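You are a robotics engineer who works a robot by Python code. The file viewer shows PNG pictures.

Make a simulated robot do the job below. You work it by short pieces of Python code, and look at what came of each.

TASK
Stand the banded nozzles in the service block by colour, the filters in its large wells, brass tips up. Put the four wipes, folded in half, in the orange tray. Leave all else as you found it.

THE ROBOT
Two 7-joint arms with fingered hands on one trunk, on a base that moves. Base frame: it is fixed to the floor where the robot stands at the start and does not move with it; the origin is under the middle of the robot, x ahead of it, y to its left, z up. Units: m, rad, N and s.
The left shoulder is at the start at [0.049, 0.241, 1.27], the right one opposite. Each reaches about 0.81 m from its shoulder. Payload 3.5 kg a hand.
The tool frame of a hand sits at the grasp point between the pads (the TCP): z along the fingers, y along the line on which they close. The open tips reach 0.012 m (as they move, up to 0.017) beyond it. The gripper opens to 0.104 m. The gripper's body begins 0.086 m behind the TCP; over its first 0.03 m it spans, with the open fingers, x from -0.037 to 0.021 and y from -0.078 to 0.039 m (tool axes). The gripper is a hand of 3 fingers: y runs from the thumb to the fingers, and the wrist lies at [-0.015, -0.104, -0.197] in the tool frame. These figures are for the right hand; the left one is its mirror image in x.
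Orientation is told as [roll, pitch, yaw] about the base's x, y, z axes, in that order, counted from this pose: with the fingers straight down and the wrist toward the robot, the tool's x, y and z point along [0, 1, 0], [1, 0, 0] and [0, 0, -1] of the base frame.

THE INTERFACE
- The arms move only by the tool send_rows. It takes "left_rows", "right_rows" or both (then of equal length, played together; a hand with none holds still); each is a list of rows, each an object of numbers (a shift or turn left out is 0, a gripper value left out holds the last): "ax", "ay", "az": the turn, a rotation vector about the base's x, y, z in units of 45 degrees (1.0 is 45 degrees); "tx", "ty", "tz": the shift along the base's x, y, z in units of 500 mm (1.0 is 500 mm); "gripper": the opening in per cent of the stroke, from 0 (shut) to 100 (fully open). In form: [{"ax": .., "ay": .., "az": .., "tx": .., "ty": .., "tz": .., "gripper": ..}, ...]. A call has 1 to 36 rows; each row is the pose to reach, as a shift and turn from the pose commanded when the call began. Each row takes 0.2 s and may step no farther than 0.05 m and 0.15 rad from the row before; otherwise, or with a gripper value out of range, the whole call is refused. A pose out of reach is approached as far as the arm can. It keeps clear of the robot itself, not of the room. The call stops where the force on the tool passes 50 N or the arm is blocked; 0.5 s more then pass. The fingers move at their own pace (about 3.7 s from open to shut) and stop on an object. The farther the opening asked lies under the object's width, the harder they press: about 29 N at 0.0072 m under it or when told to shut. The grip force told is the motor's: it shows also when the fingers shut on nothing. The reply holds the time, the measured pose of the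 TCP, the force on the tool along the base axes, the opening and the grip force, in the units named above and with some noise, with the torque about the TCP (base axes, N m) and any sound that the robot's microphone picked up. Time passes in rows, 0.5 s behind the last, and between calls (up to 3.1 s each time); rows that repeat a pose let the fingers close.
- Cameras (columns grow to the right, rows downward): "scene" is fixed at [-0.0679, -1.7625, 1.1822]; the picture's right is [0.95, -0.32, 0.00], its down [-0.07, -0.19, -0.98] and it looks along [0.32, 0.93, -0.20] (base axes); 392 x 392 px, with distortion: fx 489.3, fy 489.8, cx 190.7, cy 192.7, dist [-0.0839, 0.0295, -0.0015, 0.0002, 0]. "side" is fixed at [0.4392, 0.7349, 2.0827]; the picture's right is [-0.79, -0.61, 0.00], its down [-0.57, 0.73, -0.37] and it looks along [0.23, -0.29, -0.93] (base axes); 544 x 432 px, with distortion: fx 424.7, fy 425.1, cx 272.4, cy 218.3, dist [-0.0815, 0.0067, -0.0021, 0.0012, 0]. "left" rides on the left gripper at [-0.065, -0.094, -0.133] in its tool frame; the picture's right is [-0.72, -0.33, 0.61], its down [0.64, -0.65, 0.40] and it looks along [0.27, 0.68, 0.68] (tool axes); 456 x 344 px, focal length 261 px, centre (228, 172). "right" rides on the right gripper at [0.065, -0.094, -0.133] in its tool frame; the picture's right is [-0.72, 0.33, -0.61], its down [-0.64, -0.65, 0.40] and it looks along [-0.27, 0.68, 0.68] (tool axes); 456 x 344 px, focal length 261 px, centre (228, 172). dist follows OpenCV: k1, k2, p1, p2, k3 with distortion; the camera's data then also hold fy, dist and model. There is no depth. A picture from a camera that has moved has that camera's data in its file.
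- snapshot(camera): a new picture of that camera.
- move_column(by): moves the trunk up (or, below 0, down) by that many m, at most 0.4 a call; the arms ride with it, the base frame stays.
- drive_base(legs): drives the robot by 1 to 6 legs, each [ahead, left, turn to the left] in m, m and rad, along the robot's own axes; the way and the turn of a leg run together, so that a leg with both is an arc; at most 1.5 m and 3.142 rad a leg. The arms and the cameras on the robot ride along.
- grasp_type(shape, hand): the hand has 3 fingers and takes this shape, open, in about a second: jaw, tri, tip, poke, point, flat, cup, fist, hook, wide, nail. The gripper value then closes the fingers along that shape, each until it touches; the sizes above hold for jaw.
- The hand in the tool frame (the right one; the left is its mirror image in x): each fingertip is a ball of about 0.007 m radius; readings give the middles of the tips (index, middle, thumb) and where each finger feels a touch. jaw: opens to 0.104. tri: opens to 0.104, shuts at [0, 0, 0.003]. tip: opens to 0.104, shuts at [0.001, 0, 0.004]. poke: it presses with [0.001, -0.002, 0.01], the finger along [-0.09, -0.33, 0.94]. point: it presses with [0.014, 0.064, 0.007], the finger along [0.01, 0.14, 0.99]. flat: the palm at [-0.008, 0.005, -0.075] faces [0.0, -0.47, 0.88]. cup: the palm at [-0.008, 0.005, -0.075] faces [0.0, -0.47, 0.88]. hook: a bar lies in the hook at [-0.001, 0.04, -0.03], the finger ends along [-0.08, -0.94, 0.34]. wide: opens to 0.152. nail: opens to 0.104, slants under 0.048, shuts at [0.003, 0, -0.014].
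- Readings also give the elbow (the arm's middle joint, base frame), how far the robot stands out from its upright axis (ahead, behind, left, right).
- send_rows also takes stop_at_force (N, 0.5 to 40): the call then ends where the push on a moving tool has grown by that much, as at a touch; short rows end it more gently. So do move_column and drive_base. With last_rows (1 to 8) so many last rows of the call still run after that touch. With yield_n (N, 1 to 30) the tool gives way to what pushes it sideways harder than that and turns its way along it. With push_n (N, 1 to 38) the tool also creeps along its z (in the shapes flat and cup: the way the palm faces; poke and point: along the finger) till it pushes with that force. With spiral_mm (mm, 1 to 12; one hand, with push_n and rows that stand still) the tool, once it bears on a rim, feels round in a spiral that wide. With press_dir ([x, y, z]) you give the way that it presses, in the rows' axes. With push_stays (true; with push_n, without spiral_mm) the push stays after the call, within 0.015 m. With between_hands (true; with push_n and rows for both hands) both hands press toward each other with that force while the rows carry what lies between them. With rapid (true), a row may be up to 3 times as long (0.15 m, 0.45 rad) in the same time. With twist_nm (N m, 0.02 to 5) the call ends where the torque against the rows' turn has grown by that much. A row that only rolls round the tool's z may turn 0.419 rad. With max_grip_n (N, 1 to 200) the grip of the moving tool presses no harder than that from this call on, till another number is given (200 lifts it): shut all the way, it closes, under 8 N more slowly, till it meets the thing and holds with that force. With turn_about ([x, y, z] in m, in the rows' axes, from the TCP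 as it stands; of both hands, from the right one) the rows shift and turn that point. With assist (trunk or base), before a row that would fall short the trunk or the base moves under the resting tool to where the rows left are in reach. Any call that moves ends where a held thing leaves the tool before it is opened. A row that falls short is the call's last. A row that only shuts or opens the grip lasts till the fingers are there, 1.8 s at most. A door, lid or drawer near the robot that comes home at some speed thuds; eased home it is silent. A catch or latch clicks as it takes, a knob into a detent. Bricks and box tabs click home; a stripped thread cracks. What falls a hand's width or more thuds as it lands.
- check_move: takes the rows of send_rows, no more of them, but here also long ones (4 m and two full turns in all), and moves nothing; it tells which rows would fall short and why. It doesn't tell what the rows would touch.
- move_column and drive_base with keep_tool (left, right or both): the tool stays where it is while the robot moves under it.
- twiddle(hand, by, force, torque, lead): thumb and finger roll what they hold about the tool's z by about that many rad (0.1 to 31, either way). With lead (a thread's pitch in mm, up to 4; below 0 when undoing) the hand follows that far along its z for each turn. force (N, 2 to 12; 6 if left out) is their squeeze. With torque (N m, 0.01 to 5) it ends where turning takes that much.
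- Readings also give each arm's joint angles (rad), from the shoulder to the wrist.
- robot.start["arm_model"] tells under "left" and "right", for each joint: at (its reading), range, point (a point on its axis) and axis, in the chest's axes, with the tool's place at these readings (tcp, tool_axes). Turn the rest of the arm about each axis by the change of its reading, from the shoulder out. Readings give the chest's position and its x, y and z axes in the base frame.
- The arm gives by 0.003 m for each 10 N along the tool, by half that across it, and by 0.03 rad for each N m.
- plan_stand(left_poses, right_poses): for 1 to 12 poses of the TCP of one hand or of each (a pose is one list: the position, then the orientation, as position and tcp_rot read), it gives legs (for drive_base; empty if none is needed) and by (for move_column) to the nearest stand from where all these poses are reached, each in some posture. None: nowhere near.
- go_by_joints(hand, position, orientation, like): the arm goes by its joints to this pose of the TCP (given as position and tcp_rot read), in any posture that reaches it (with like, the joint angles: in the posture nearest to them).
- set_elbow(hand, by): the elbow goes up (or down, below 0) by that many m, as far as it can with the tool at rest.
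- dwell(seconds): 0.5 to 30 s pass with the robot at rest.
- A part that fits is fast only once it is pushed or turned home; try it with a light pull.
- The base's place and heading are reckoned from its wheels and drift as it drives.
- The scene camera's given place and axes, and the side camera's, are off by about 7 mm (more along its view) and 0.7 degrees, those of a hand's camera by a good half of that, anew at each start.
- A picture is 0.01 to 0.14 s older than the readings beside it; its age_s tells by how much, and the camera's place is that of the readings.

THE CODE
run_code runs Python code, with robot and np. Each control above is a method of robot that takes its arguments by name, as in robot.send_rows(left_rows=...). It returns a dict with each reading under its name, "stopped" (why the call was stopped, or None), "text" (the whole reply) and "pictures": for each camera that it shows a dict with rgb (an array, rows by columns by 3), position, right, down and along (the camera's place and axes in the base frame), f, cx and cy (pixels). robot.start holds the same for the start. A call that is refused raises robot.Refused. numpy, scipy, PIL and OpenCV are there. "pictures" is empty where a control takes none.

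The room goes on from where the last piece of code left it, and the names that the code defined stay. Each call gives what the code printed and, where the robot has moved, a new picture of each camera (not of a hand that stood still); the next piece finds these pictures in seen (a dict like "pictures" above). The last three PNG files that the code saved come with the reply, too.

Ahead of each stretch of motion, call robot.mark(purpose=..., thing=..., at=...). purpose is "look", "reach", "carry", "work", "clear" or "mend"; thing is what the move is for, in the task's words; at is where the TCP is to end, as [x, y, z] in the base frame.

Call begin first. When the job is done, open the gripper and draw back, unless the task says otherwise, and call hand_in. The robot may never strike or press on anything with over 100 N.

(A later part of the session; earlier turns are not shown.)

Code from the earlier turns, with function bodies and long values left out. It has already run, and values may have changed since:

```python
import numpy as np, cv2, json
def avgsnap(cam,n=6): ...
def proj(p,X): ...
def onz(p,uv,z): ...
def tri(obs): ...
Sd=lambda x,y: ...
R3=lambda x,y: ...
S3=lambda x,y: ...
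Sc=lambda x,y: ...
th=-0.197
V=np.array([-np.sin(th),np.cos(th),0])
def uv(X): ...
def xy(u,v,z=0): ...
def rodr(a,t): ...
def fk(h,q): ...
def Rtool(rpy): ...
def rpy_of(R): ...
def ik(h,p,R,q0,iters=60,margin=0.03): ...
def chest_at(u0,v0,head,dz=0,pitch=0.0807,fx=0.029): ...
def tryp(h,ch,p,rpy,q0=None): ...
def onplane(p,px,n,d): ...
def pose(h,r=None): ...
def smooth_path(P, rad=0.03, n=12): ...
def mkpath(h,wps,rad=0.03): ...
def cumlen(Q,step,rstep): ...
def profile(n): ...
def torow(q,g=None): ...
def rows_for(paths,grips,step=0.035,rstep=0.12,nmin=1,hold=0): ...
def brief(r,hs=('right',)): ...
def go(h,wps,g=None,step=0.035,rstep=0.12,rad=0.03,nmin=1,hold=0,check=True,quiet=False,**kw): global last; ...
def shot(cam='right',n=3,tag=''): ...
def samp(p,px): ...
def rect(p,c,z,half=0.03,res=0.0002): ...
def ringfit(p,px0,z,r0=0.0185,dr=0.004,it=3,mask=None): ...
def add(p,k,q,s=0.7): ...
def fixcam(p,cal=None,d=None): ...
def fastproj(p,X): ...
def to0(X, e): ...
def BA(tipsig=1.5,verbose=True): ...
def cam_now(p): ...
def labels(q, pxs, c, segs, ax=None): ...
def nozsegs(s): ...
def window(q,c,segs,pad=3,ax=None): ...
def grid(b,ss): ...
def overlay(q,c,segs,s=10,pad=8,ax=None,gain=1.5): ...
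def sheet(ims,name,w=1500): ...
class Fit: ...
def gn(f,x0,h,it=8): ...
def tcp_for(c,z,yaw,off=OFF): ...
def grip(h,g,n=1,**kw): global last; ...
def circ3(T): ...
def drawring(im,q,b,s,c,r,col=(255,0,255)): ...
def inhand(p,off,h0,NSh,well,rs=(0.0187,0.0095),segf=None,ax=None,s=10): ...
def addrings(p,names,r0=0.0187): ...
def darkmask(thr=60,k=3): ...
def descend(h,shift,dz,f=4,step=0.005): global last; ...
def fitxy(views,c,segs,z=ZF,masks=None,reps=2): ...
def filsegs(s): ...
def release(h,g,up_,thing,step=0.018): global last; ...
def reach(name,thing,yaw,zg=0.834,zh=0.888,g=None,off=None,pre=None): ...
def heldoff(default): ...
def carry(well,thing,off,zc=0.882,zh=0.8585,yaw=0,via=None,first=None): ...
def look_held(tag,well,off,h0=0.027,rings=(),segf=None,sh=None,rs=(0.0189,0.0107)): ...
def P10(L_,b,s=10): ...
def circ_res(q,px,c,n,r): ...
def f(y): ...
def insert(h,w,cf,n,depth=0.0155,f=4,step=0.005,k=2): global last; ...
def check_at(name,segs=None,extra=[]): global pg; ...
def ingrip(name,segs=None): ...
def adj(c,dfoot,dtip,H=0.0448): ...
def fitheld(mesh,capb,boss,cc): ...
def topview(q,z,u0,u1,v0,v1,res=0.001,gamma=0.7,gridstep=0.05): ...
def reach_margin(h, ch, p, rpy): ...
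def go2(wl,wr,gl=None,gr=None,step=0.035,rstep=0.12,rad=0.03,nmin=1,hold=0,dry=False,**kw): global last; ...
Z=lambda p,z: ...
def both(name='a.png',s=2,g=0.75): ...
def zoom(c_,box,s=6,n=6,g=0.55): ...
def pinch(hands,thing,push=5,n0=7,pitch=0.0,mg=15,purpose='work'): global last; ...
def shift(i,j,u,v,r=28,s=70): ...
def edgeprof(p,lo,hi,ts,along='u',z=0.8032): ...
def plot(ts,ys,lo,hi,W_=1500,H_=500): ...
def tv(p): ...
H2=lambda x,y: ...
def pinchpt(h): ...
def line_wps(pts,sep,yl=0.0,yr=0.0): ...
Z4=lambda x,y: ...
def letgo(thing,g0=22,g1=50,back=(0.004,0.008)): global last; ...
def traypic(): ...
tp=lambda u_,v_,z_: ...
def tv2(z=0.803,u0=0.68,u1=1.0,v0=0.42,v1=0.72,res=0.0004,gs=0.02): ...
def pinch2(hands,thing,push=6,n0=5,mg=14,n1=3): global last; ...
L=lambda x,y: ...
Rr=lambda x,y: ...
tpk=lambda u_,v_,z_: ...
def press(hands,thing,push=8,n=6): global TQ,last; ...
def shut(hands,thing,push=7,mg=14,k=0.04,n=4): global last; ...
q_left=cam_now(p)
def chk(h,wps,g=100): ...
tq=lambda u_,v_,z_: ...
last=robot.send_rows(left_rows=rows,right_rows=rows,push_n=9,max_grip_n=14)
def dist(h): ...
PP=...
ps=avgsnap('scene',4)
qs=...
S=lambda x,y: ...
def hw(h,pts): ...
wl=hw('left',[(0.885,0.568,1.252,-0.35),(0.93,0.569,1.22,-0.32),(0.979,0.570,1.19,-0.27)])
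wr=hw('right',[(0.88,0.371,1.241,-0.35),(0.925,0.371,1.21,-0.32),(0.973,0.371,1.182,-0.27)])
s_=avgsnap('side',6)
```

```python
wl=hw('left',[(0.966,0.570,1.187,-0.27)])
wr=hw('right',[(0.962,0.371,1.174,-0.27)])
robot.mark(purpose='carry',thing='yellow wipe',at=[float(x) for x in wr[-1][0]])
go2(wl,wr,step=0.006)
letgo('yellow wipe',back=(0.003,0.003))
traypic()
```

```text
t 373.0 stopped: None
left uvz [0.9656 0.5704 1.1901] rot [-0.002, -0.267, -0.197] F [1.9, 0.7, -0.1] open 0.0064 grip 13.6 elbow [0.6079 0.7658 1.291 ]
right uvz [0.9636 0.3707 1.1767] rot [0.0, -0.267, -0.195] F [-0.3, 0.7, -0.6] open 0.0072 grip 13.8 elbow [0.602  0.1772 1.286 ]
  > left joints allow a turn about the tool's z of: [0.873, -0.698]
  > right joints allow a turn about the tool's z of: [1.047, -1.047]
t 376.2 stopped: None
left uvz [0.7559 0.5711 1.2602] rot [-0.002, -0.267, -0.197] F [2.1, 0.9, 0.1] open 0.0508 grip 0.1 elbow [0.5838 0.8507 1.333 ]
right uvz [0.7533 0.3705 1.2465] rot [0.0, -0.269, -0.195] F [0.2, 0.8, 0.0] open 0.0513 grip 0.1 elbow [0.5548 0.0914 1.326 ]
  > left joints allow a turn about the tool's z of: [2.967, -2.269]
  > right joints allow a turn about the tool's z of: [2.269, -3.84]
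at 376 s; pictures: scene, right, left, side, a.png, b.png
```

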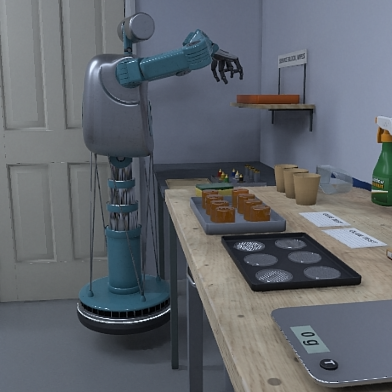

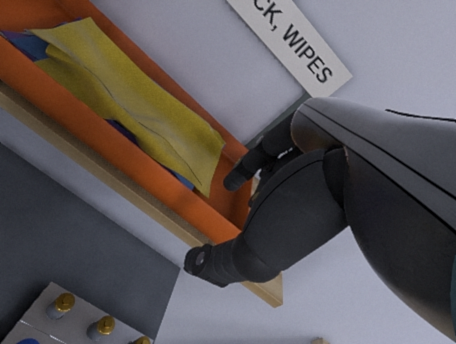

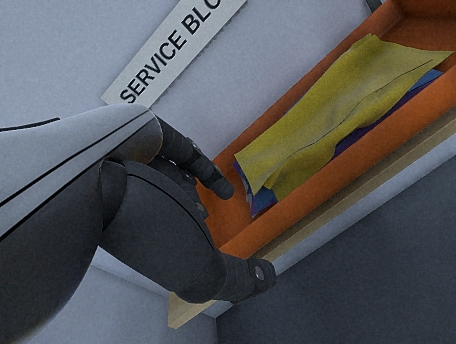

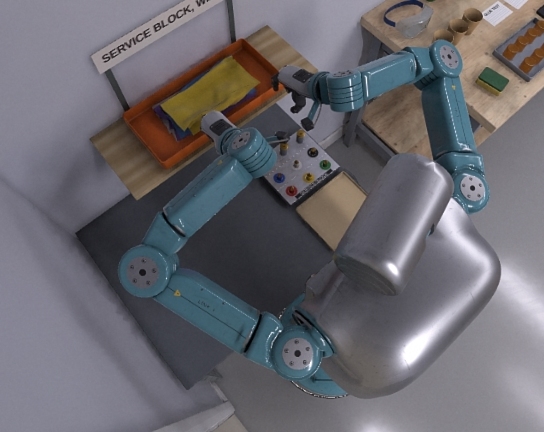

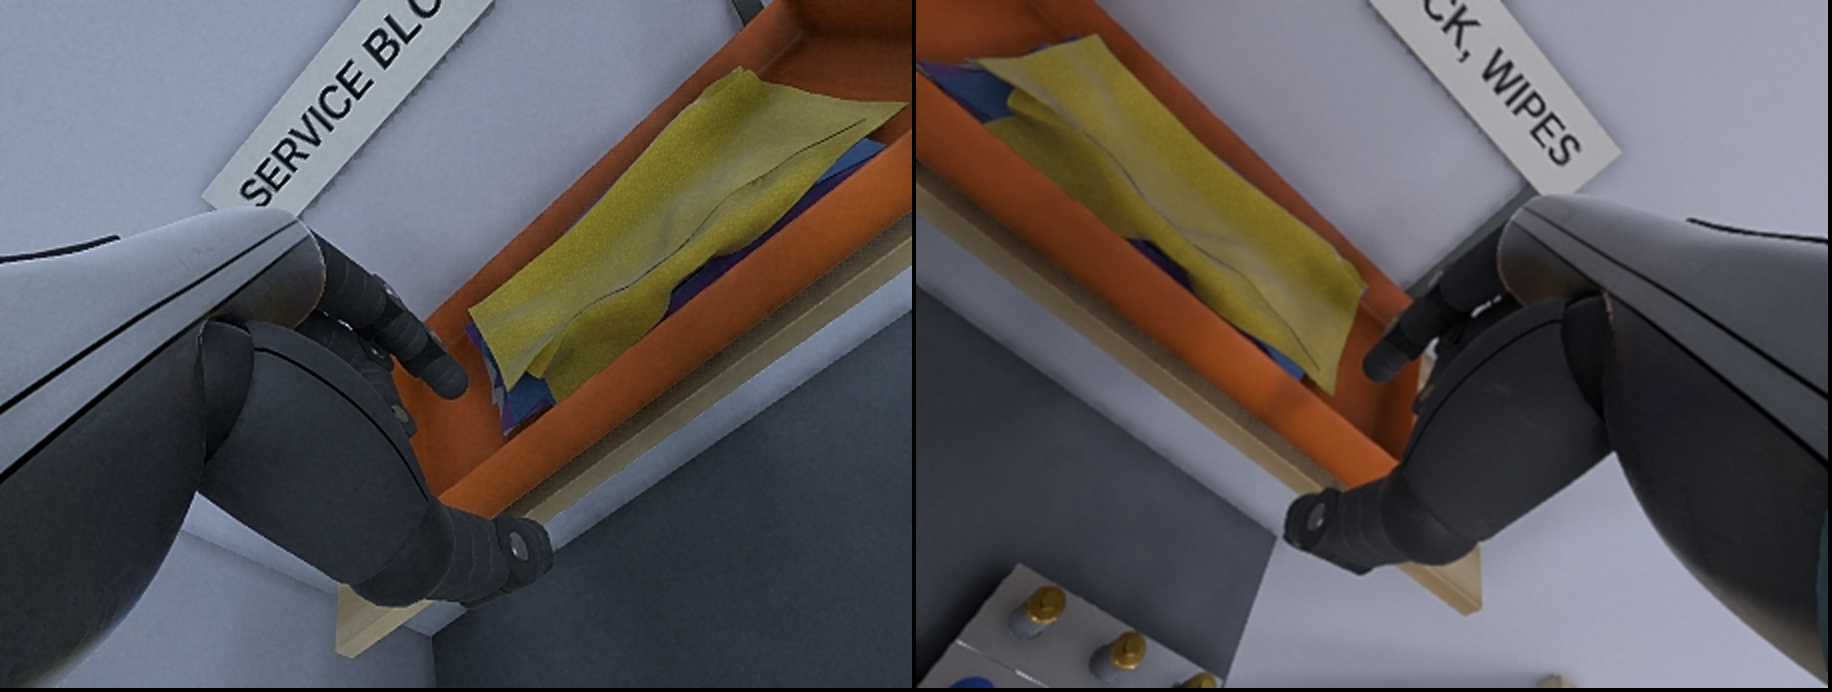

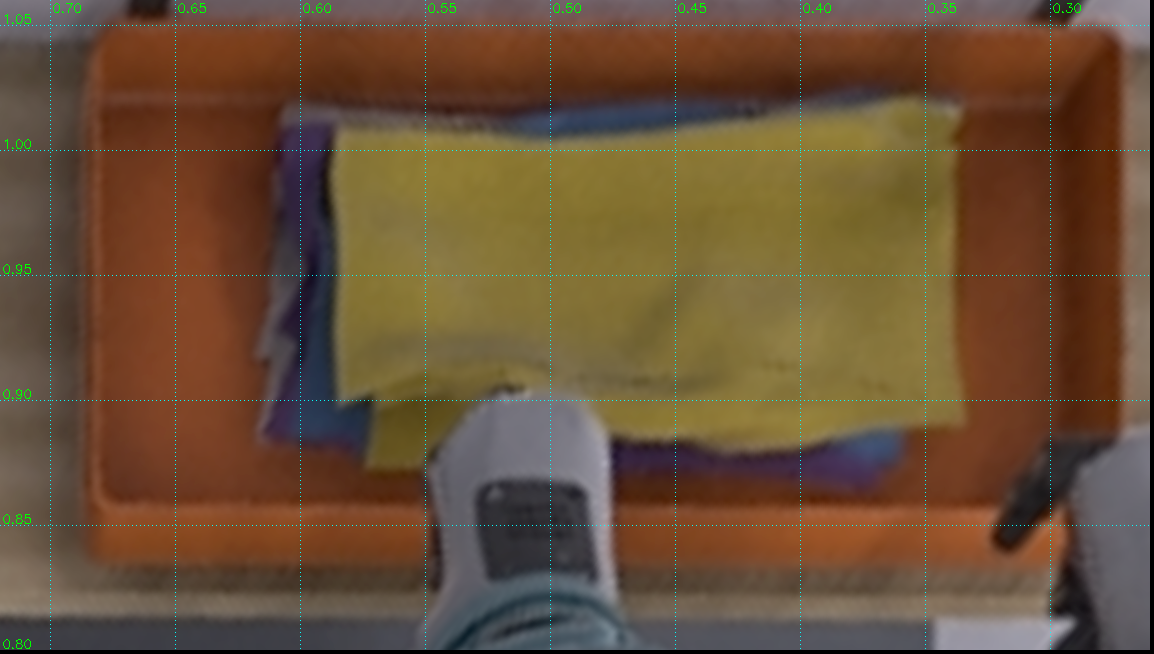

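```python
ims=[]
for h in ['left','right']:
    p=shot(h,8); p['ep']=1; p['cam']=h
    globals()['q_'+h]=cam_now(p)
    ims.append(topview(cam_now(p),1.16,0.84,1.08,0.31,0.65,res=0.0004,gamma=0.6,gridstep=0.02))
sheet(ims,'b.png',1800)
sheet([zoom('left',(228,130,338,225),s=8,n=10,g=0.55),zoom('right',(0,10,120,105),s=8,n=10,g=0.55)],'a.png',2000)
s_=avgsnap('side',14); s_['cam']='side'; s_['ep']=0; q_side=cam_now(s_)
sheet([topview(q_side,1.152,0.85,1.03,0.52,0.66,res=0.0002,gamma=0.7,gridstep=0.02),zoom('scene',(230,85,305,112),s=12,n=10,g=0.8)],'c.png',1700)
```

```text
at 376 s; pictures: b.png, a.png, c.png
```

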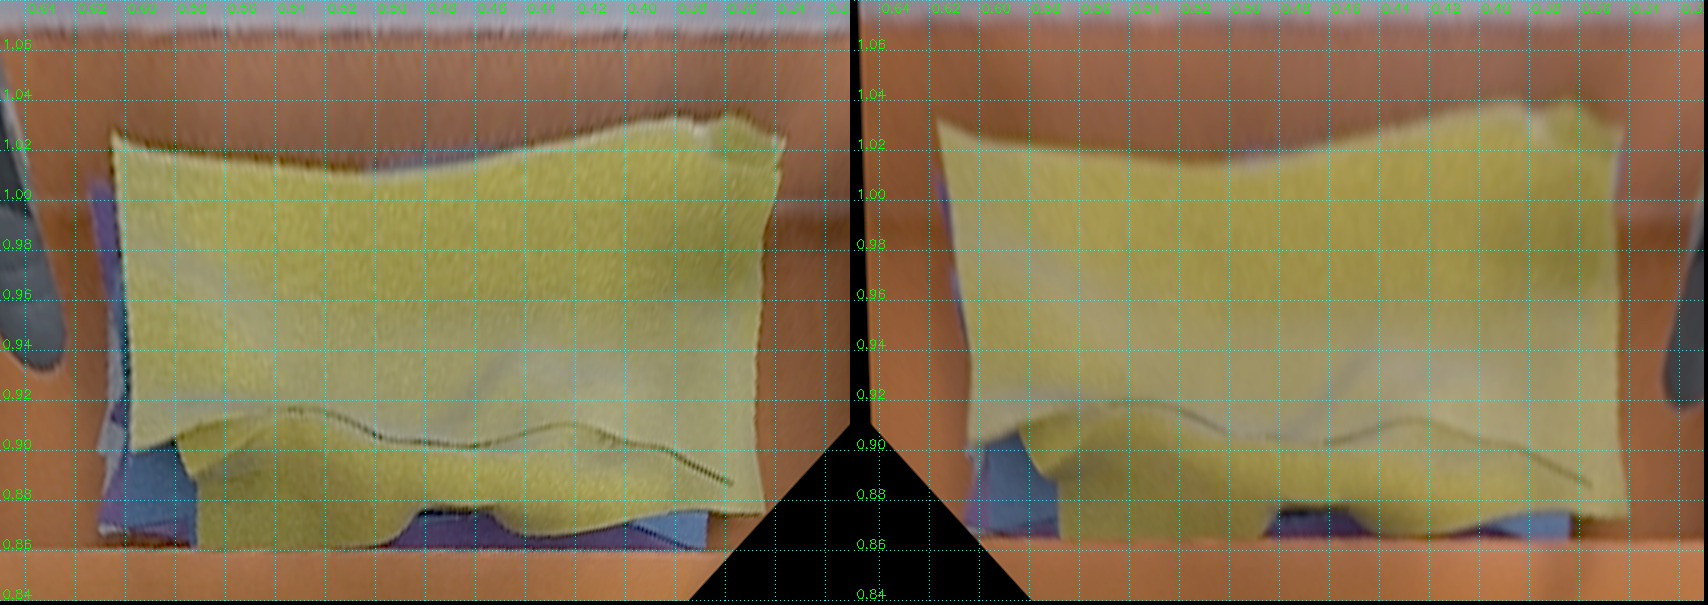

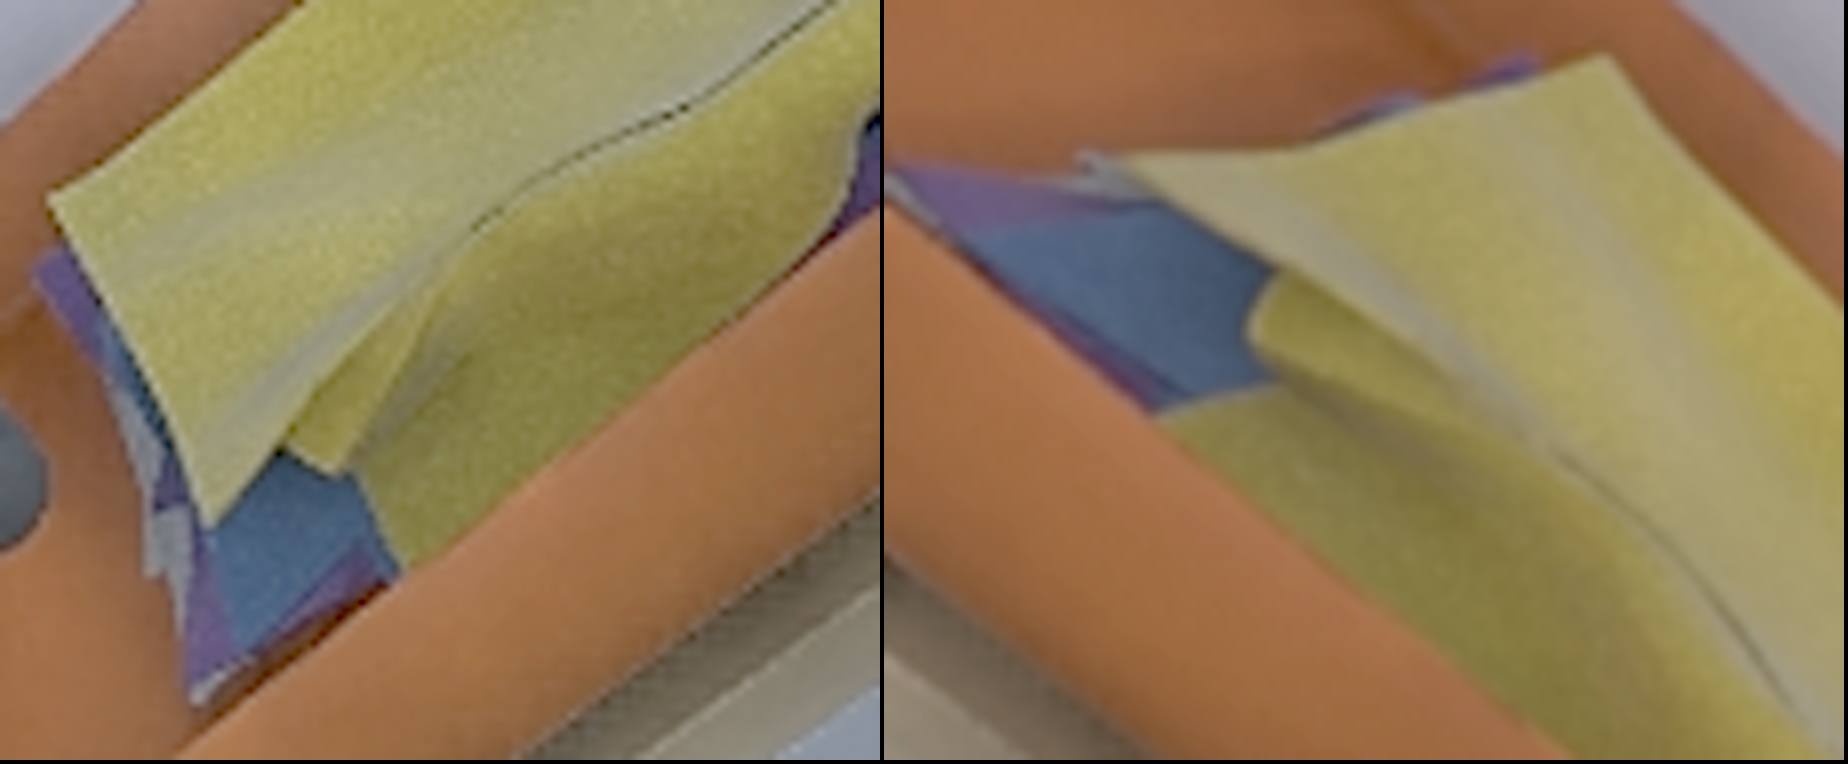

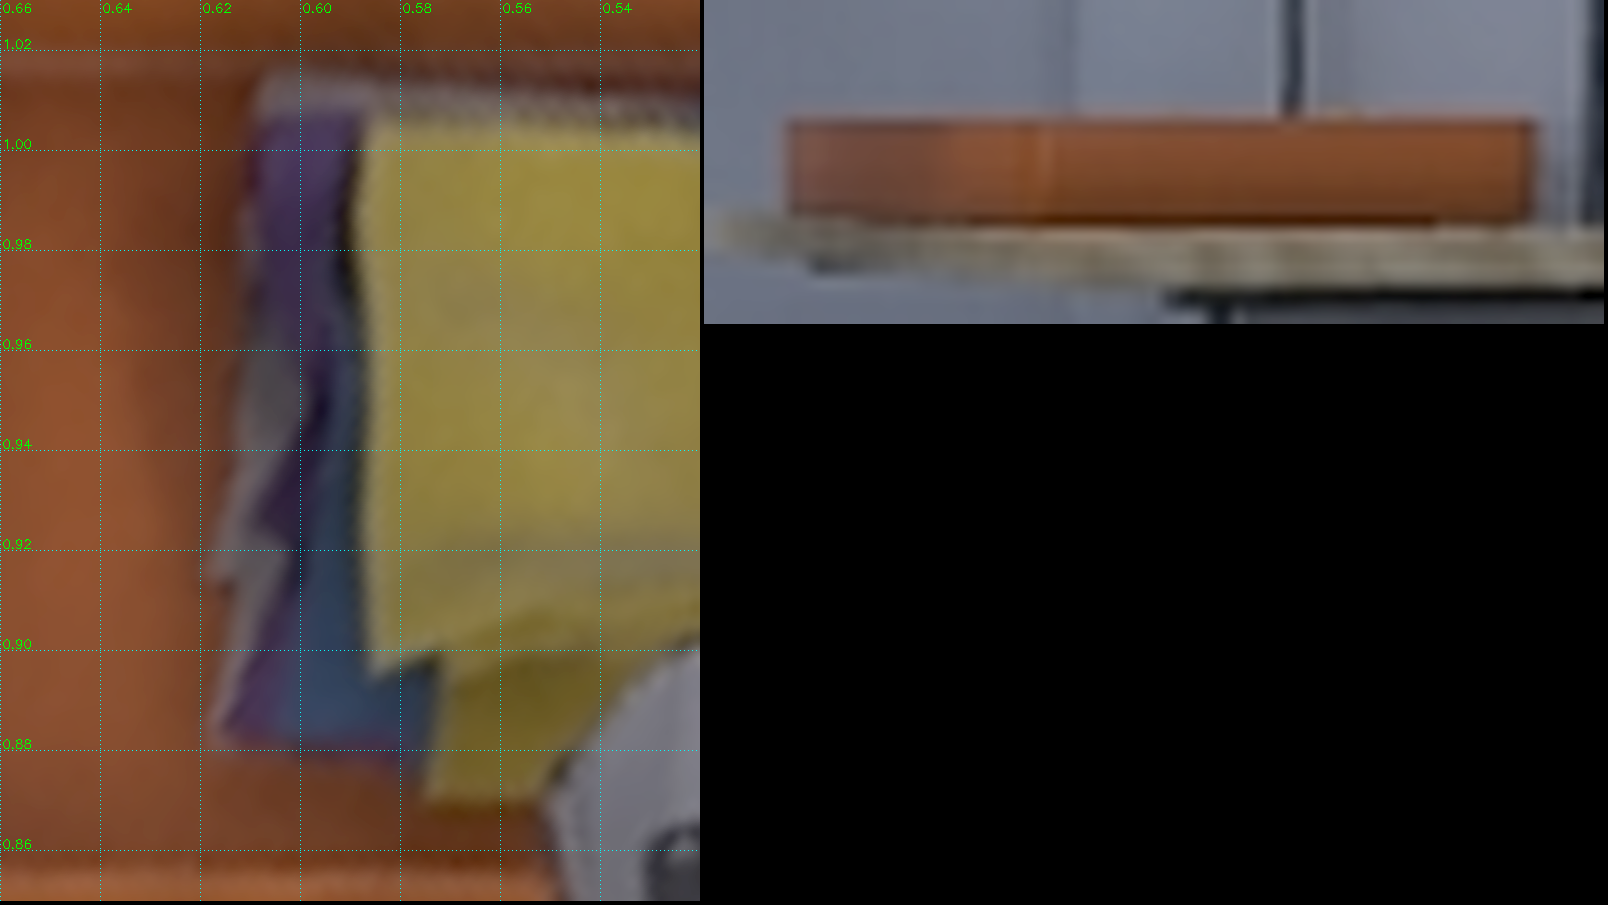

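```python
L=lambda x,y:np.array((228+x/8-0.44,130+y/8-0.44))
Rr=lambda x,y:np.array(((x-884)/8-0.44,10+y/8-0.44))
P={}
for k,a,z in [('white top',(195,705),1.146),('purple top',(197,690),1.148),('white bot',(148,577),1.145),('purple bot',(155,512),1.149),('blue top',(240,650),1.152)]:
    P[k]=uv(onz(q_left,L(*a),z)); print(k,P[k])
for k,a,b in [('yellow top',(213,527),(1118,158)),('white bot',(148,577),(1077,155)),('blue top',(240,650),(962,235)),('yellow pleat',(335,472),(1250,335)),('yellow fold corner',(50,200),(1608,53))]:
    X,e=tri([(q_left,L(*a)),(q_right,Rr(*b))]); print(k,uv(X),e)
print('white',np.linalg.norm(P['white top']-P['white bot']),'purple',np.linalg.norm(P['purple top']-P['purple bot']))
sheet([zoom('left',(380,20,456,110),s=10,n=10,g=0.55),zoom('right',(150,125,235,205),s=11,n=10,g=0.55)],'a.png',2000)
sheet([topview(q_side,1.152,0.85,1.05,0.31,0.45,res=0.0002,gamma=0.7,gridstep=0.02)],'b.png',1700)
```

```text
white top [0.8832 0.6172 1.146 ]
purple top [0.8835 0.615  1.148 ]
white bot [0.9191 0.6185 1.145 ]
purple bot [0.9273 0.6111 1.149 ]
blue top [0.8799 0.6035 1.152 ]
yellow top [0.8794 0.5901 1.1754] [array([-0.2, -0.4]), array([-0.6,  0.3])]
white bot [0.9175 0.6179 1.1462] [array([-0., -0.]), array([-0.1,  0. ])]
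blue top [0.8823 0.6045 1.1499] [array([0., 0.]), array([ 0., -0.])]
yellow pleat [0.8848 0.5725 1.1643] [array([-0.1, -0.3]), array([-0.3,  0.2])]
yellow fold corner [0.9805 0.5939 1.1833] [array([-0.2, -0.3]), array([-0.4,  0.3])]
white 0.03591436130817304 purple 0.044054630238933815
at 376 s; pictures: a.png, b.png
```

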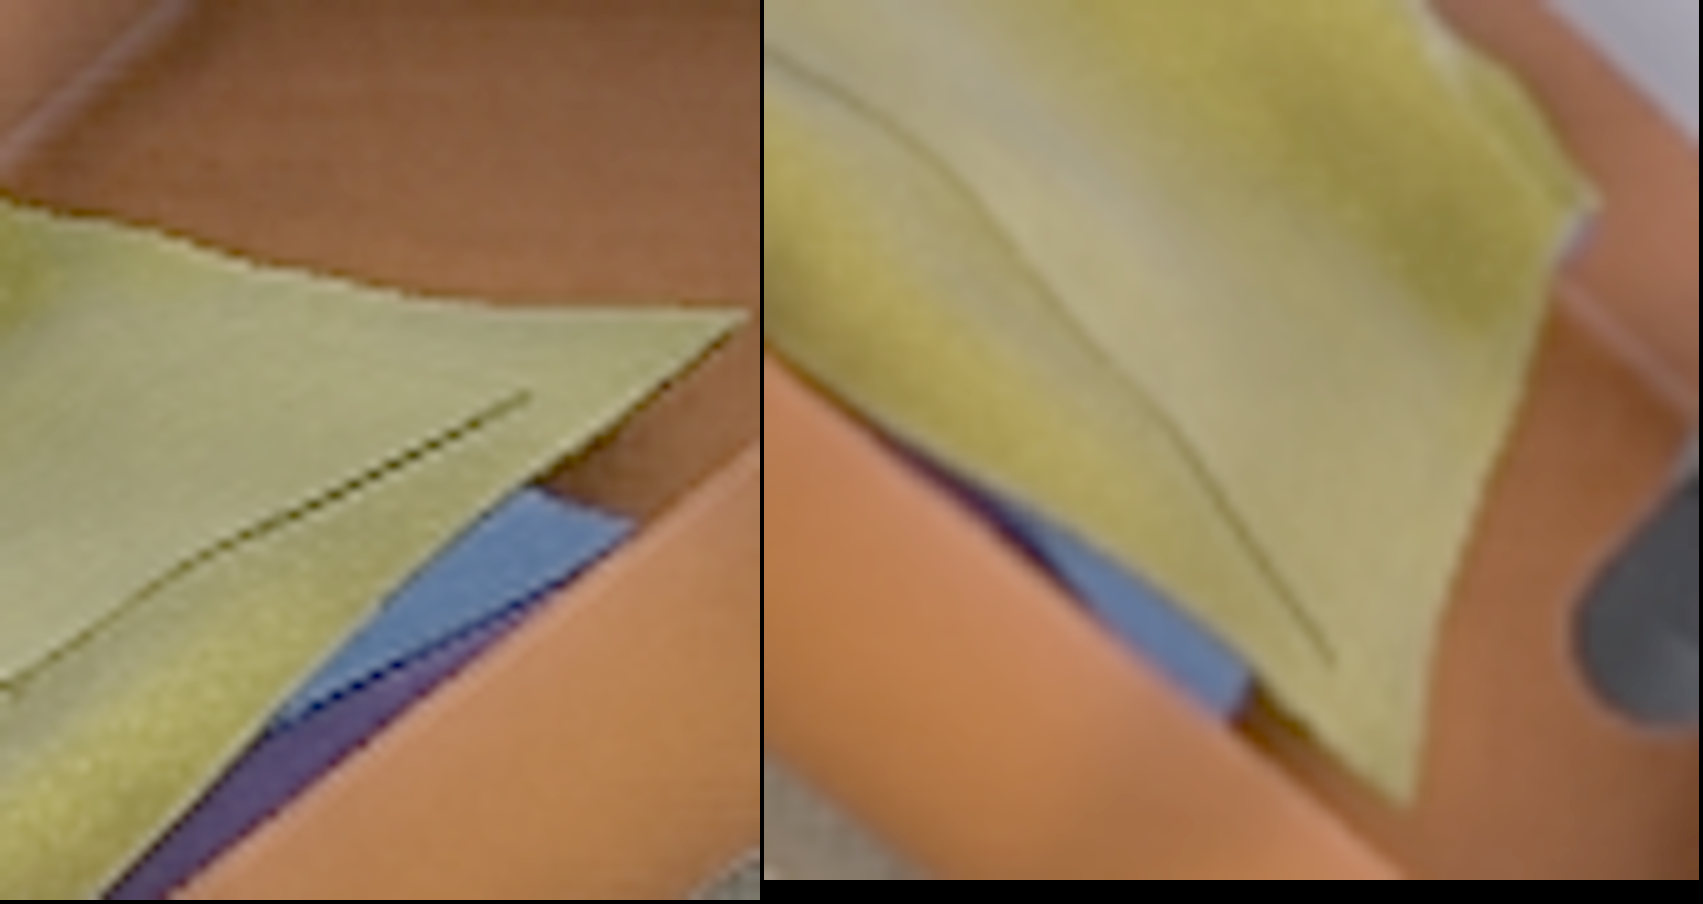

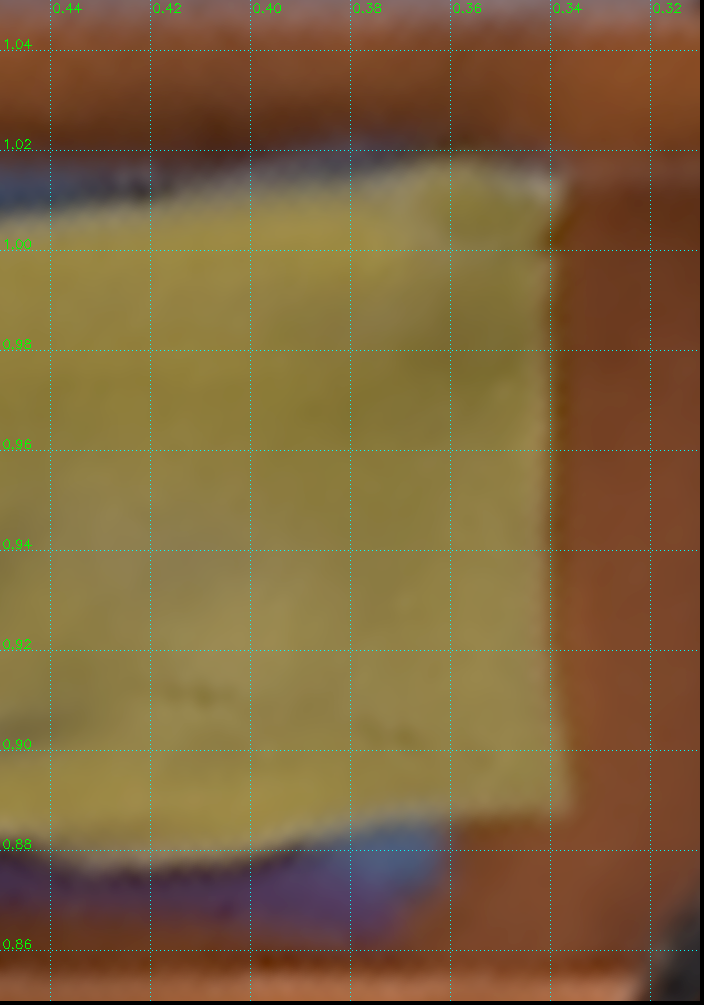

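```python
Rq=rodr(V,0.2)@Rtool([0,0,th]); ti=np.array([0.0,0.0584,0.002])
tq=lambda u_,v_,z_: xy(u_,v_,z_)-Rq@ti
robot.mark(purpose='mend',thing='purple wipe',at=[float(x) for x in tq(0.889,0.611,1.165)])
go2([(tq(0.885,0.613,1.225),Rq),(tq(0.889,0.612,1.19),Rq),(tq(0.889,0.611,1.164),Rq)],None,gl=100,step=0.014,rad=0.015,nmin=10)
p,R_=pose('left')
for nm,T in zip(('index','middle','thumb'),last['left_fingertips']): print(nm,T,uv(p+R_@np.array(T)))
sheet([zoom('left',(170,100,310,240),s=7,n=6,g=0.55),zoom('right',(0,0,90,90),s=10,n=8,g=0.55)],'a.png',2000)
```

```text
t 379.0 stopped: None
left uvz [0.8318 0.6107 1.1774] rot [0.003, 0.206, -0.199] F [-1.1, -0.8, 1.1] open 0.0908 grip 0.2 elbow [0.5969 0.8258 1.301 ]
right uvz [0.7536 0.3707 1.2466] rot [0.0, -0.267, -0.194] F [-0.4, 0.8, -0.7] open 0.0513 grip 0.0 elbow [0.5556 0.0925 1.325 ]
  > left joints allow a turn about the tool's z of: [1.396, -1.222]
index [0.0, 0.0578, 0.0017] [0.888  0.6106 1.1639]
middle [0.0091, -0.0042, -0.0469] [0.8373 0.6197 1.2242]
thumb [0.0002, -0.059, 0.0006] [0.7739 0.611  1.1889]
at 380 s; pictures: scene, left, side, a.png
```

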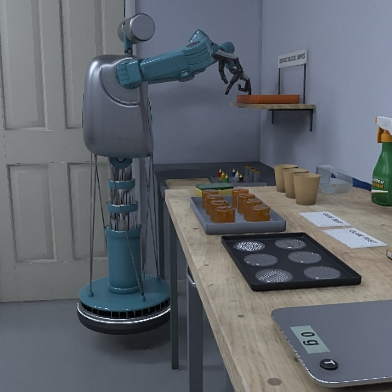

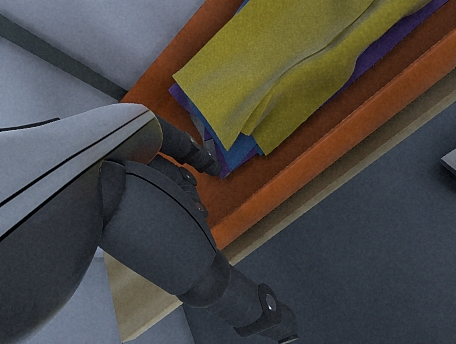

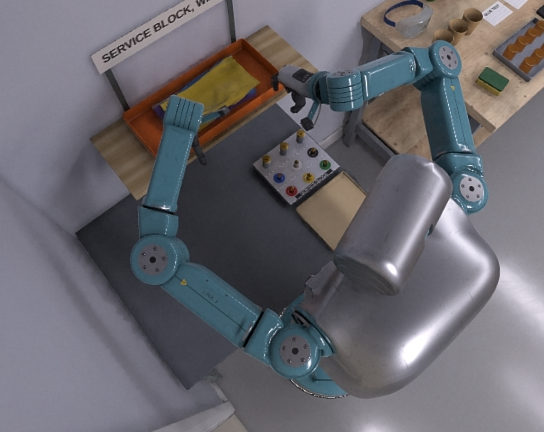

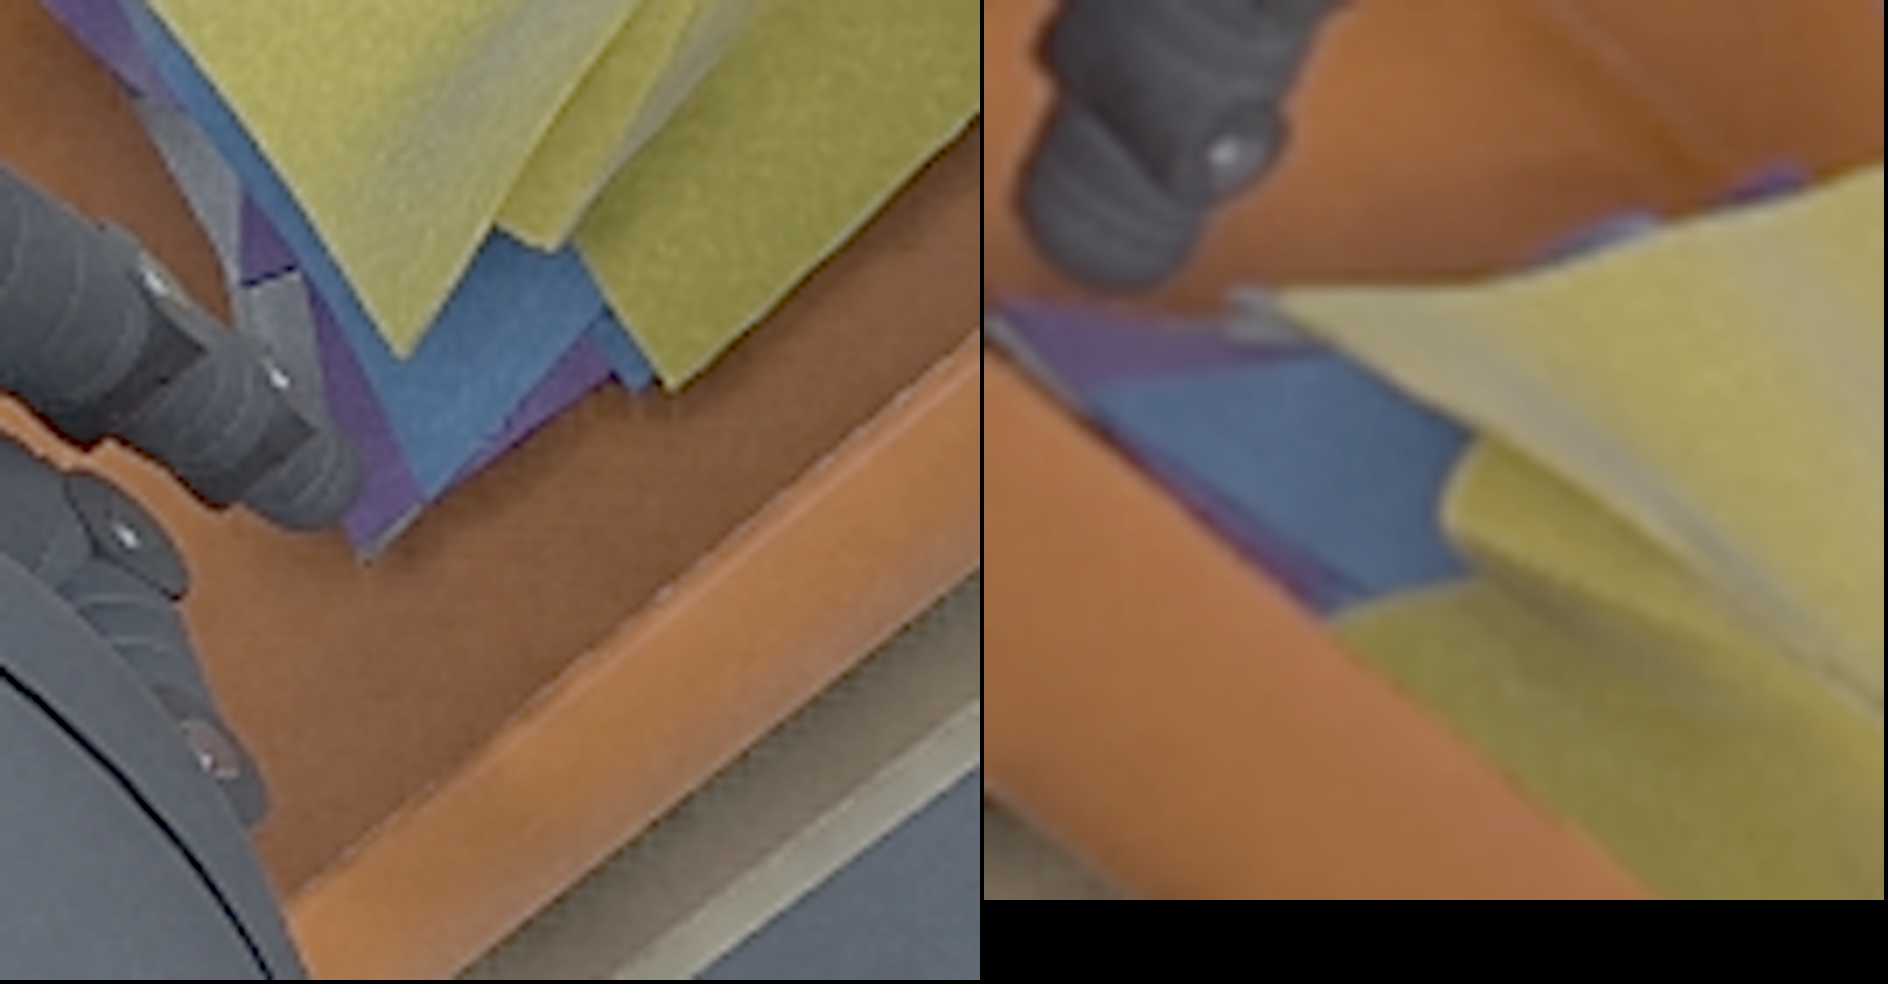

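```python
robot.mark(purpose='mend',thing='purple wipe',at=[float(x) for x in tq(0.913,0.61,1.154)])
rows=[torow(np.r_[xy(0,-0.0012,0),0,0,0])]*6+[torow(np.r_[xy(0.005*i,-0.0012+0.0003*i,0),0,0,0]) for i in range(1,6)]
last=robot.send_rows(left_rows=rows,push_n=4,press_dir=[0,0,-1]); brief(last,('left',))
p,R_=pose('left'); print(uv(p+R_@np.array(last['left_fingertips'][0])))
sheet([zoom('left',(170,100,310,240),s=7,n=6,g=0.55),zoom('right',(0,0,90,90),s=10,n=8,g=0.55)],'a.png',2000)
p=shot('left',6); p['ep']=1; p['cam']='left'
sheet([topview(cam_now(p),1.148,0.85,1.0,0.54,0.66,res=0.0002,gamma=0.55,gridstep=0.02)],'b.png')
```

```text
t 382.3 stopped: None
left uvz [0.8563 0.6104 1.1663] rot [0.004, 0.204, -0.199] F [-2.1, 0.0, 0.7] open 0.0919 grip 0.0 elbow [0.601  0.8103 1.298 ]
  > left joints allow a turn about the tool's z of: [1.222, -1.047]
[0.9125 0.6103 1.1529]
at 384 s; pictures: scene, left, side, a.png, b.png
```

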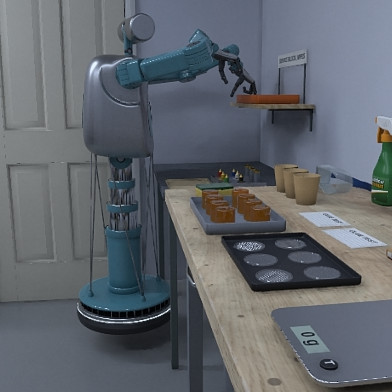

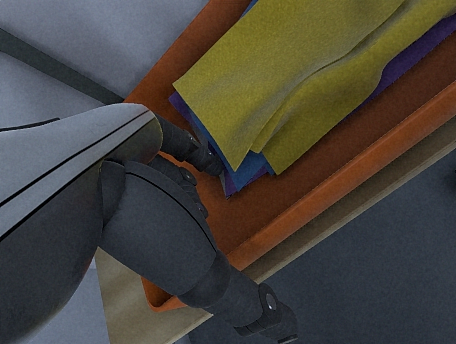

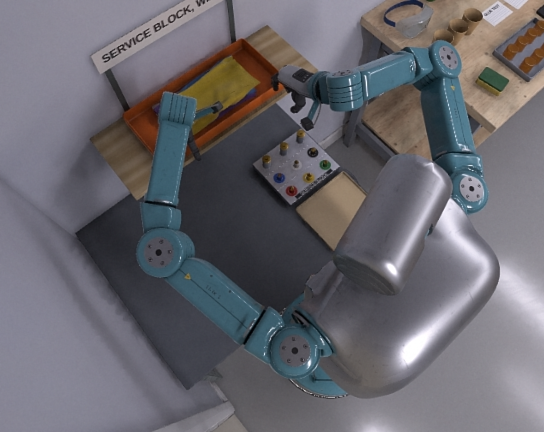

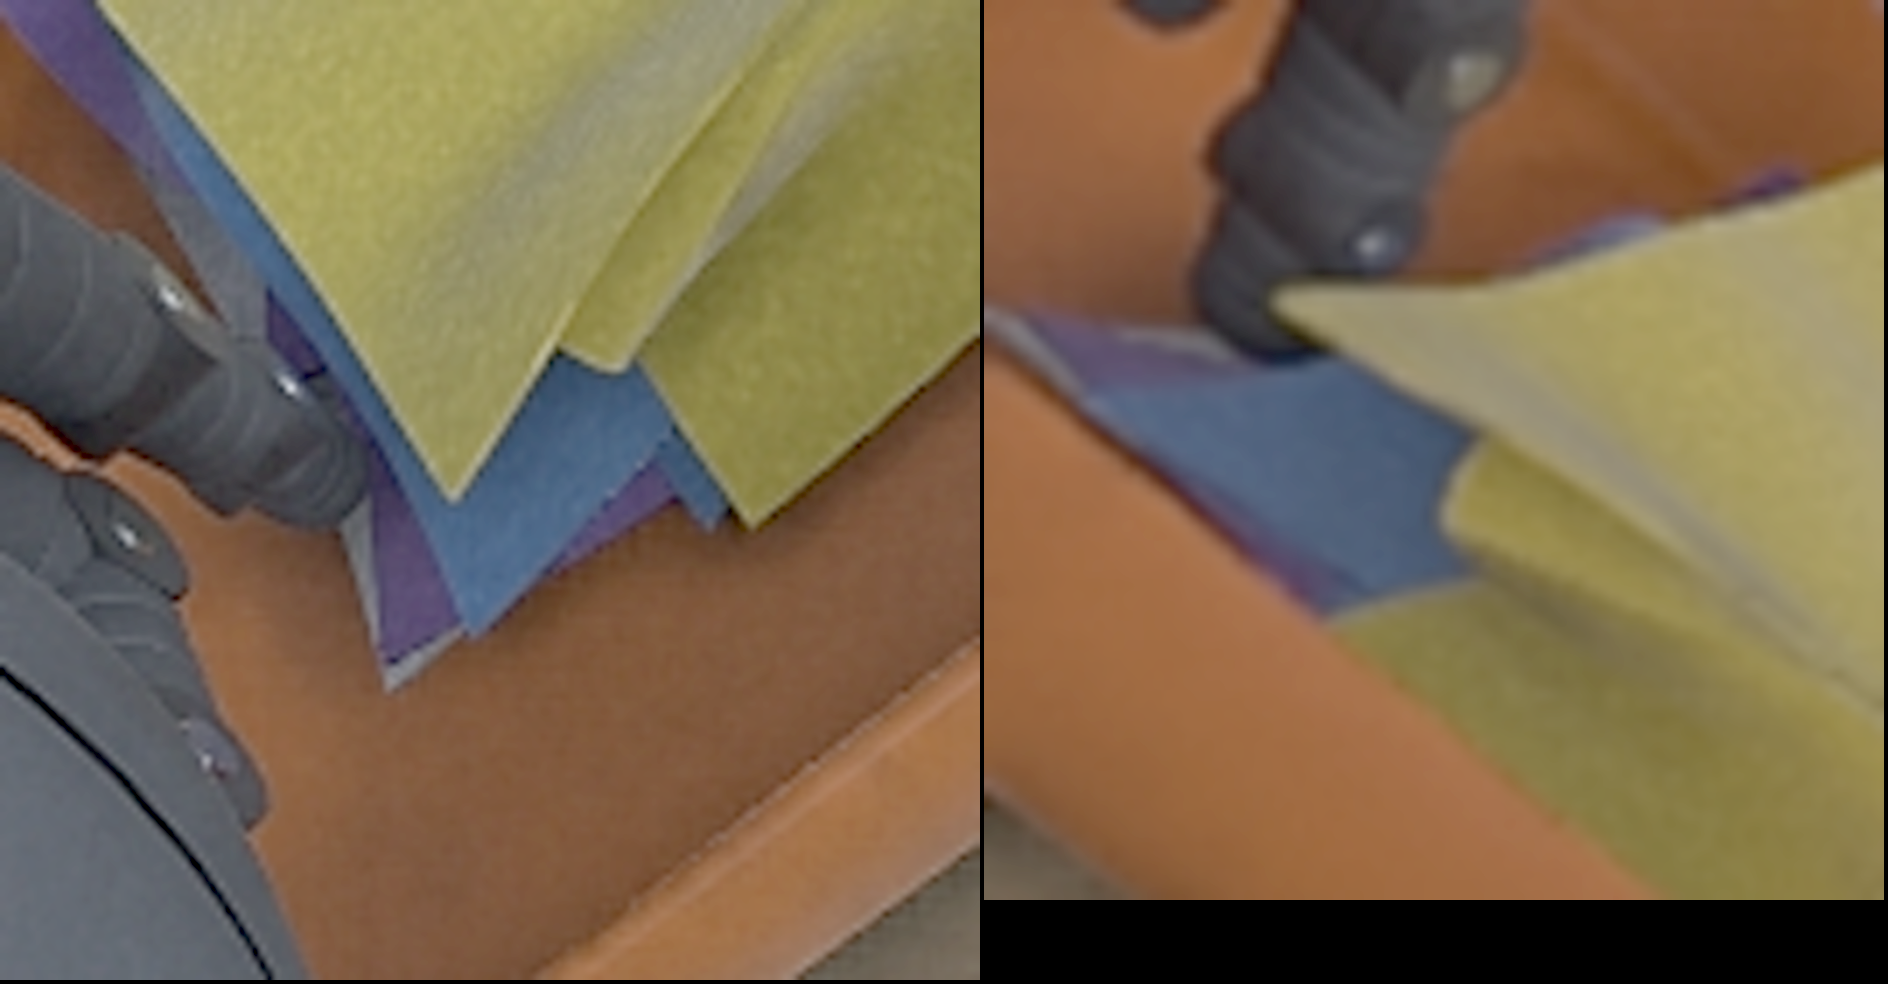

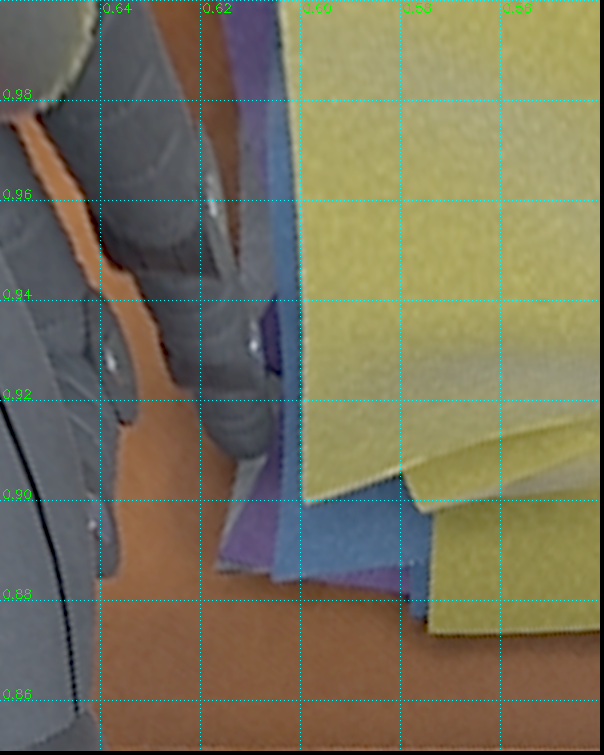

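```python
robot.mark(purpose='mend',thing='purple wipe',at=[float(x) for x in tq(0.913,0.61,1.151)])
go2([(tq(0.908,0.611,1.162),Rq),(tq(0.892,0.611,1.162),Rq),(tq(0.8915,0.6105,1.152),Rq)],None,step=0.008,rad=0.004)
F0=np.array(last['left_wrist_force'])
last=robot.send_rows(left_rows=[torow(np.zeros(6))]*4,push_n=4.5,press_dir=[0,0,-1]); brief(last,('left',))
p,R_=pose('left'); print(uv(p+R_@np.array(last['left_fingertips'][0])))
if last['left_wrist_force'][2]>3.2 and not (last.get('left_touch') and last['left_touch'][1]):
    rows=[torow(np.r_[xy(0.0045*i,0,0),0,0,0]) for i in range(1,6)]
    last=robot.send_rows(left_rows=rows,push_n=4.5,press_dir=[0,0,-1]); brief(last,('left',))
    p,R_=pose('left'); print(uv(p+R_@np.array(last['left_fingertips'][0])))
sheet([zoom('left',(170,100,310,240),s=7,n=6,g=0.55),zoom('right',(0,0,90,90),s=10,n=8,g=0.55)],'a.png',2000)
p=shot('left',6); p['ep']=1; p['cam']='left'
sheet([topview(cam_now(p),1.148,0.85,1.0,0.54,0.66,res=0.0002,gamma=0.55,gridstep=0.02)],'b.png')
```

```text
t 385.4 stopped: None
left uvz [0.8355 0.6107 1.166 ] rot [0.002, 0.19, -0.19] F [-0.8, 0.1, 3.3] open 0.0966 grip 0.0 elbow [0.5977 0.827  1.293 ]
right uvz [0.7532 0.3706 1.2467] rot [0.0, -0.267, -0.195] F [-0.5, 0.9, -0.7] open 0.0513 grip 0.1 elbow [0.5556 0.0925 1.325 ]
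  > left joints allow a turn about the tool's z of: [1.396, -1.222]
t 386.7 stopped: None
left uvz [0.8349 0.6105 1.1655] rot [0.004, 0.189, -0.19] F [-1.9, 0.0, 3.9] open 0.0919 grip 0.0 elbow [0.5975 0.828  1.293 ]
  > left_mean force: [-0.73, -0.04, 3.75]
  > right_mean force: [-0.41, 0.86, -0.67]
  > left joints allow a turn about the tool's z of: [1.396, -1.222]
[0.8927 0.6105 1.1529]
t 388.2 stopped: None
left uvz [0.8568 0.6108 1.1659] rot [0.002, 0.189, -0.19] F [-3.3, 0.0, 4.5] open 0.0937 grip 0.0 elbow [0.6016 0.8125 1.295 ]
  > left joints allow a turn about the tool's z of: [1.222, -1.047]
[0.9109 0.6106 1.1524]
at 390 s; pictures: scene, side, a.png, b.png
```

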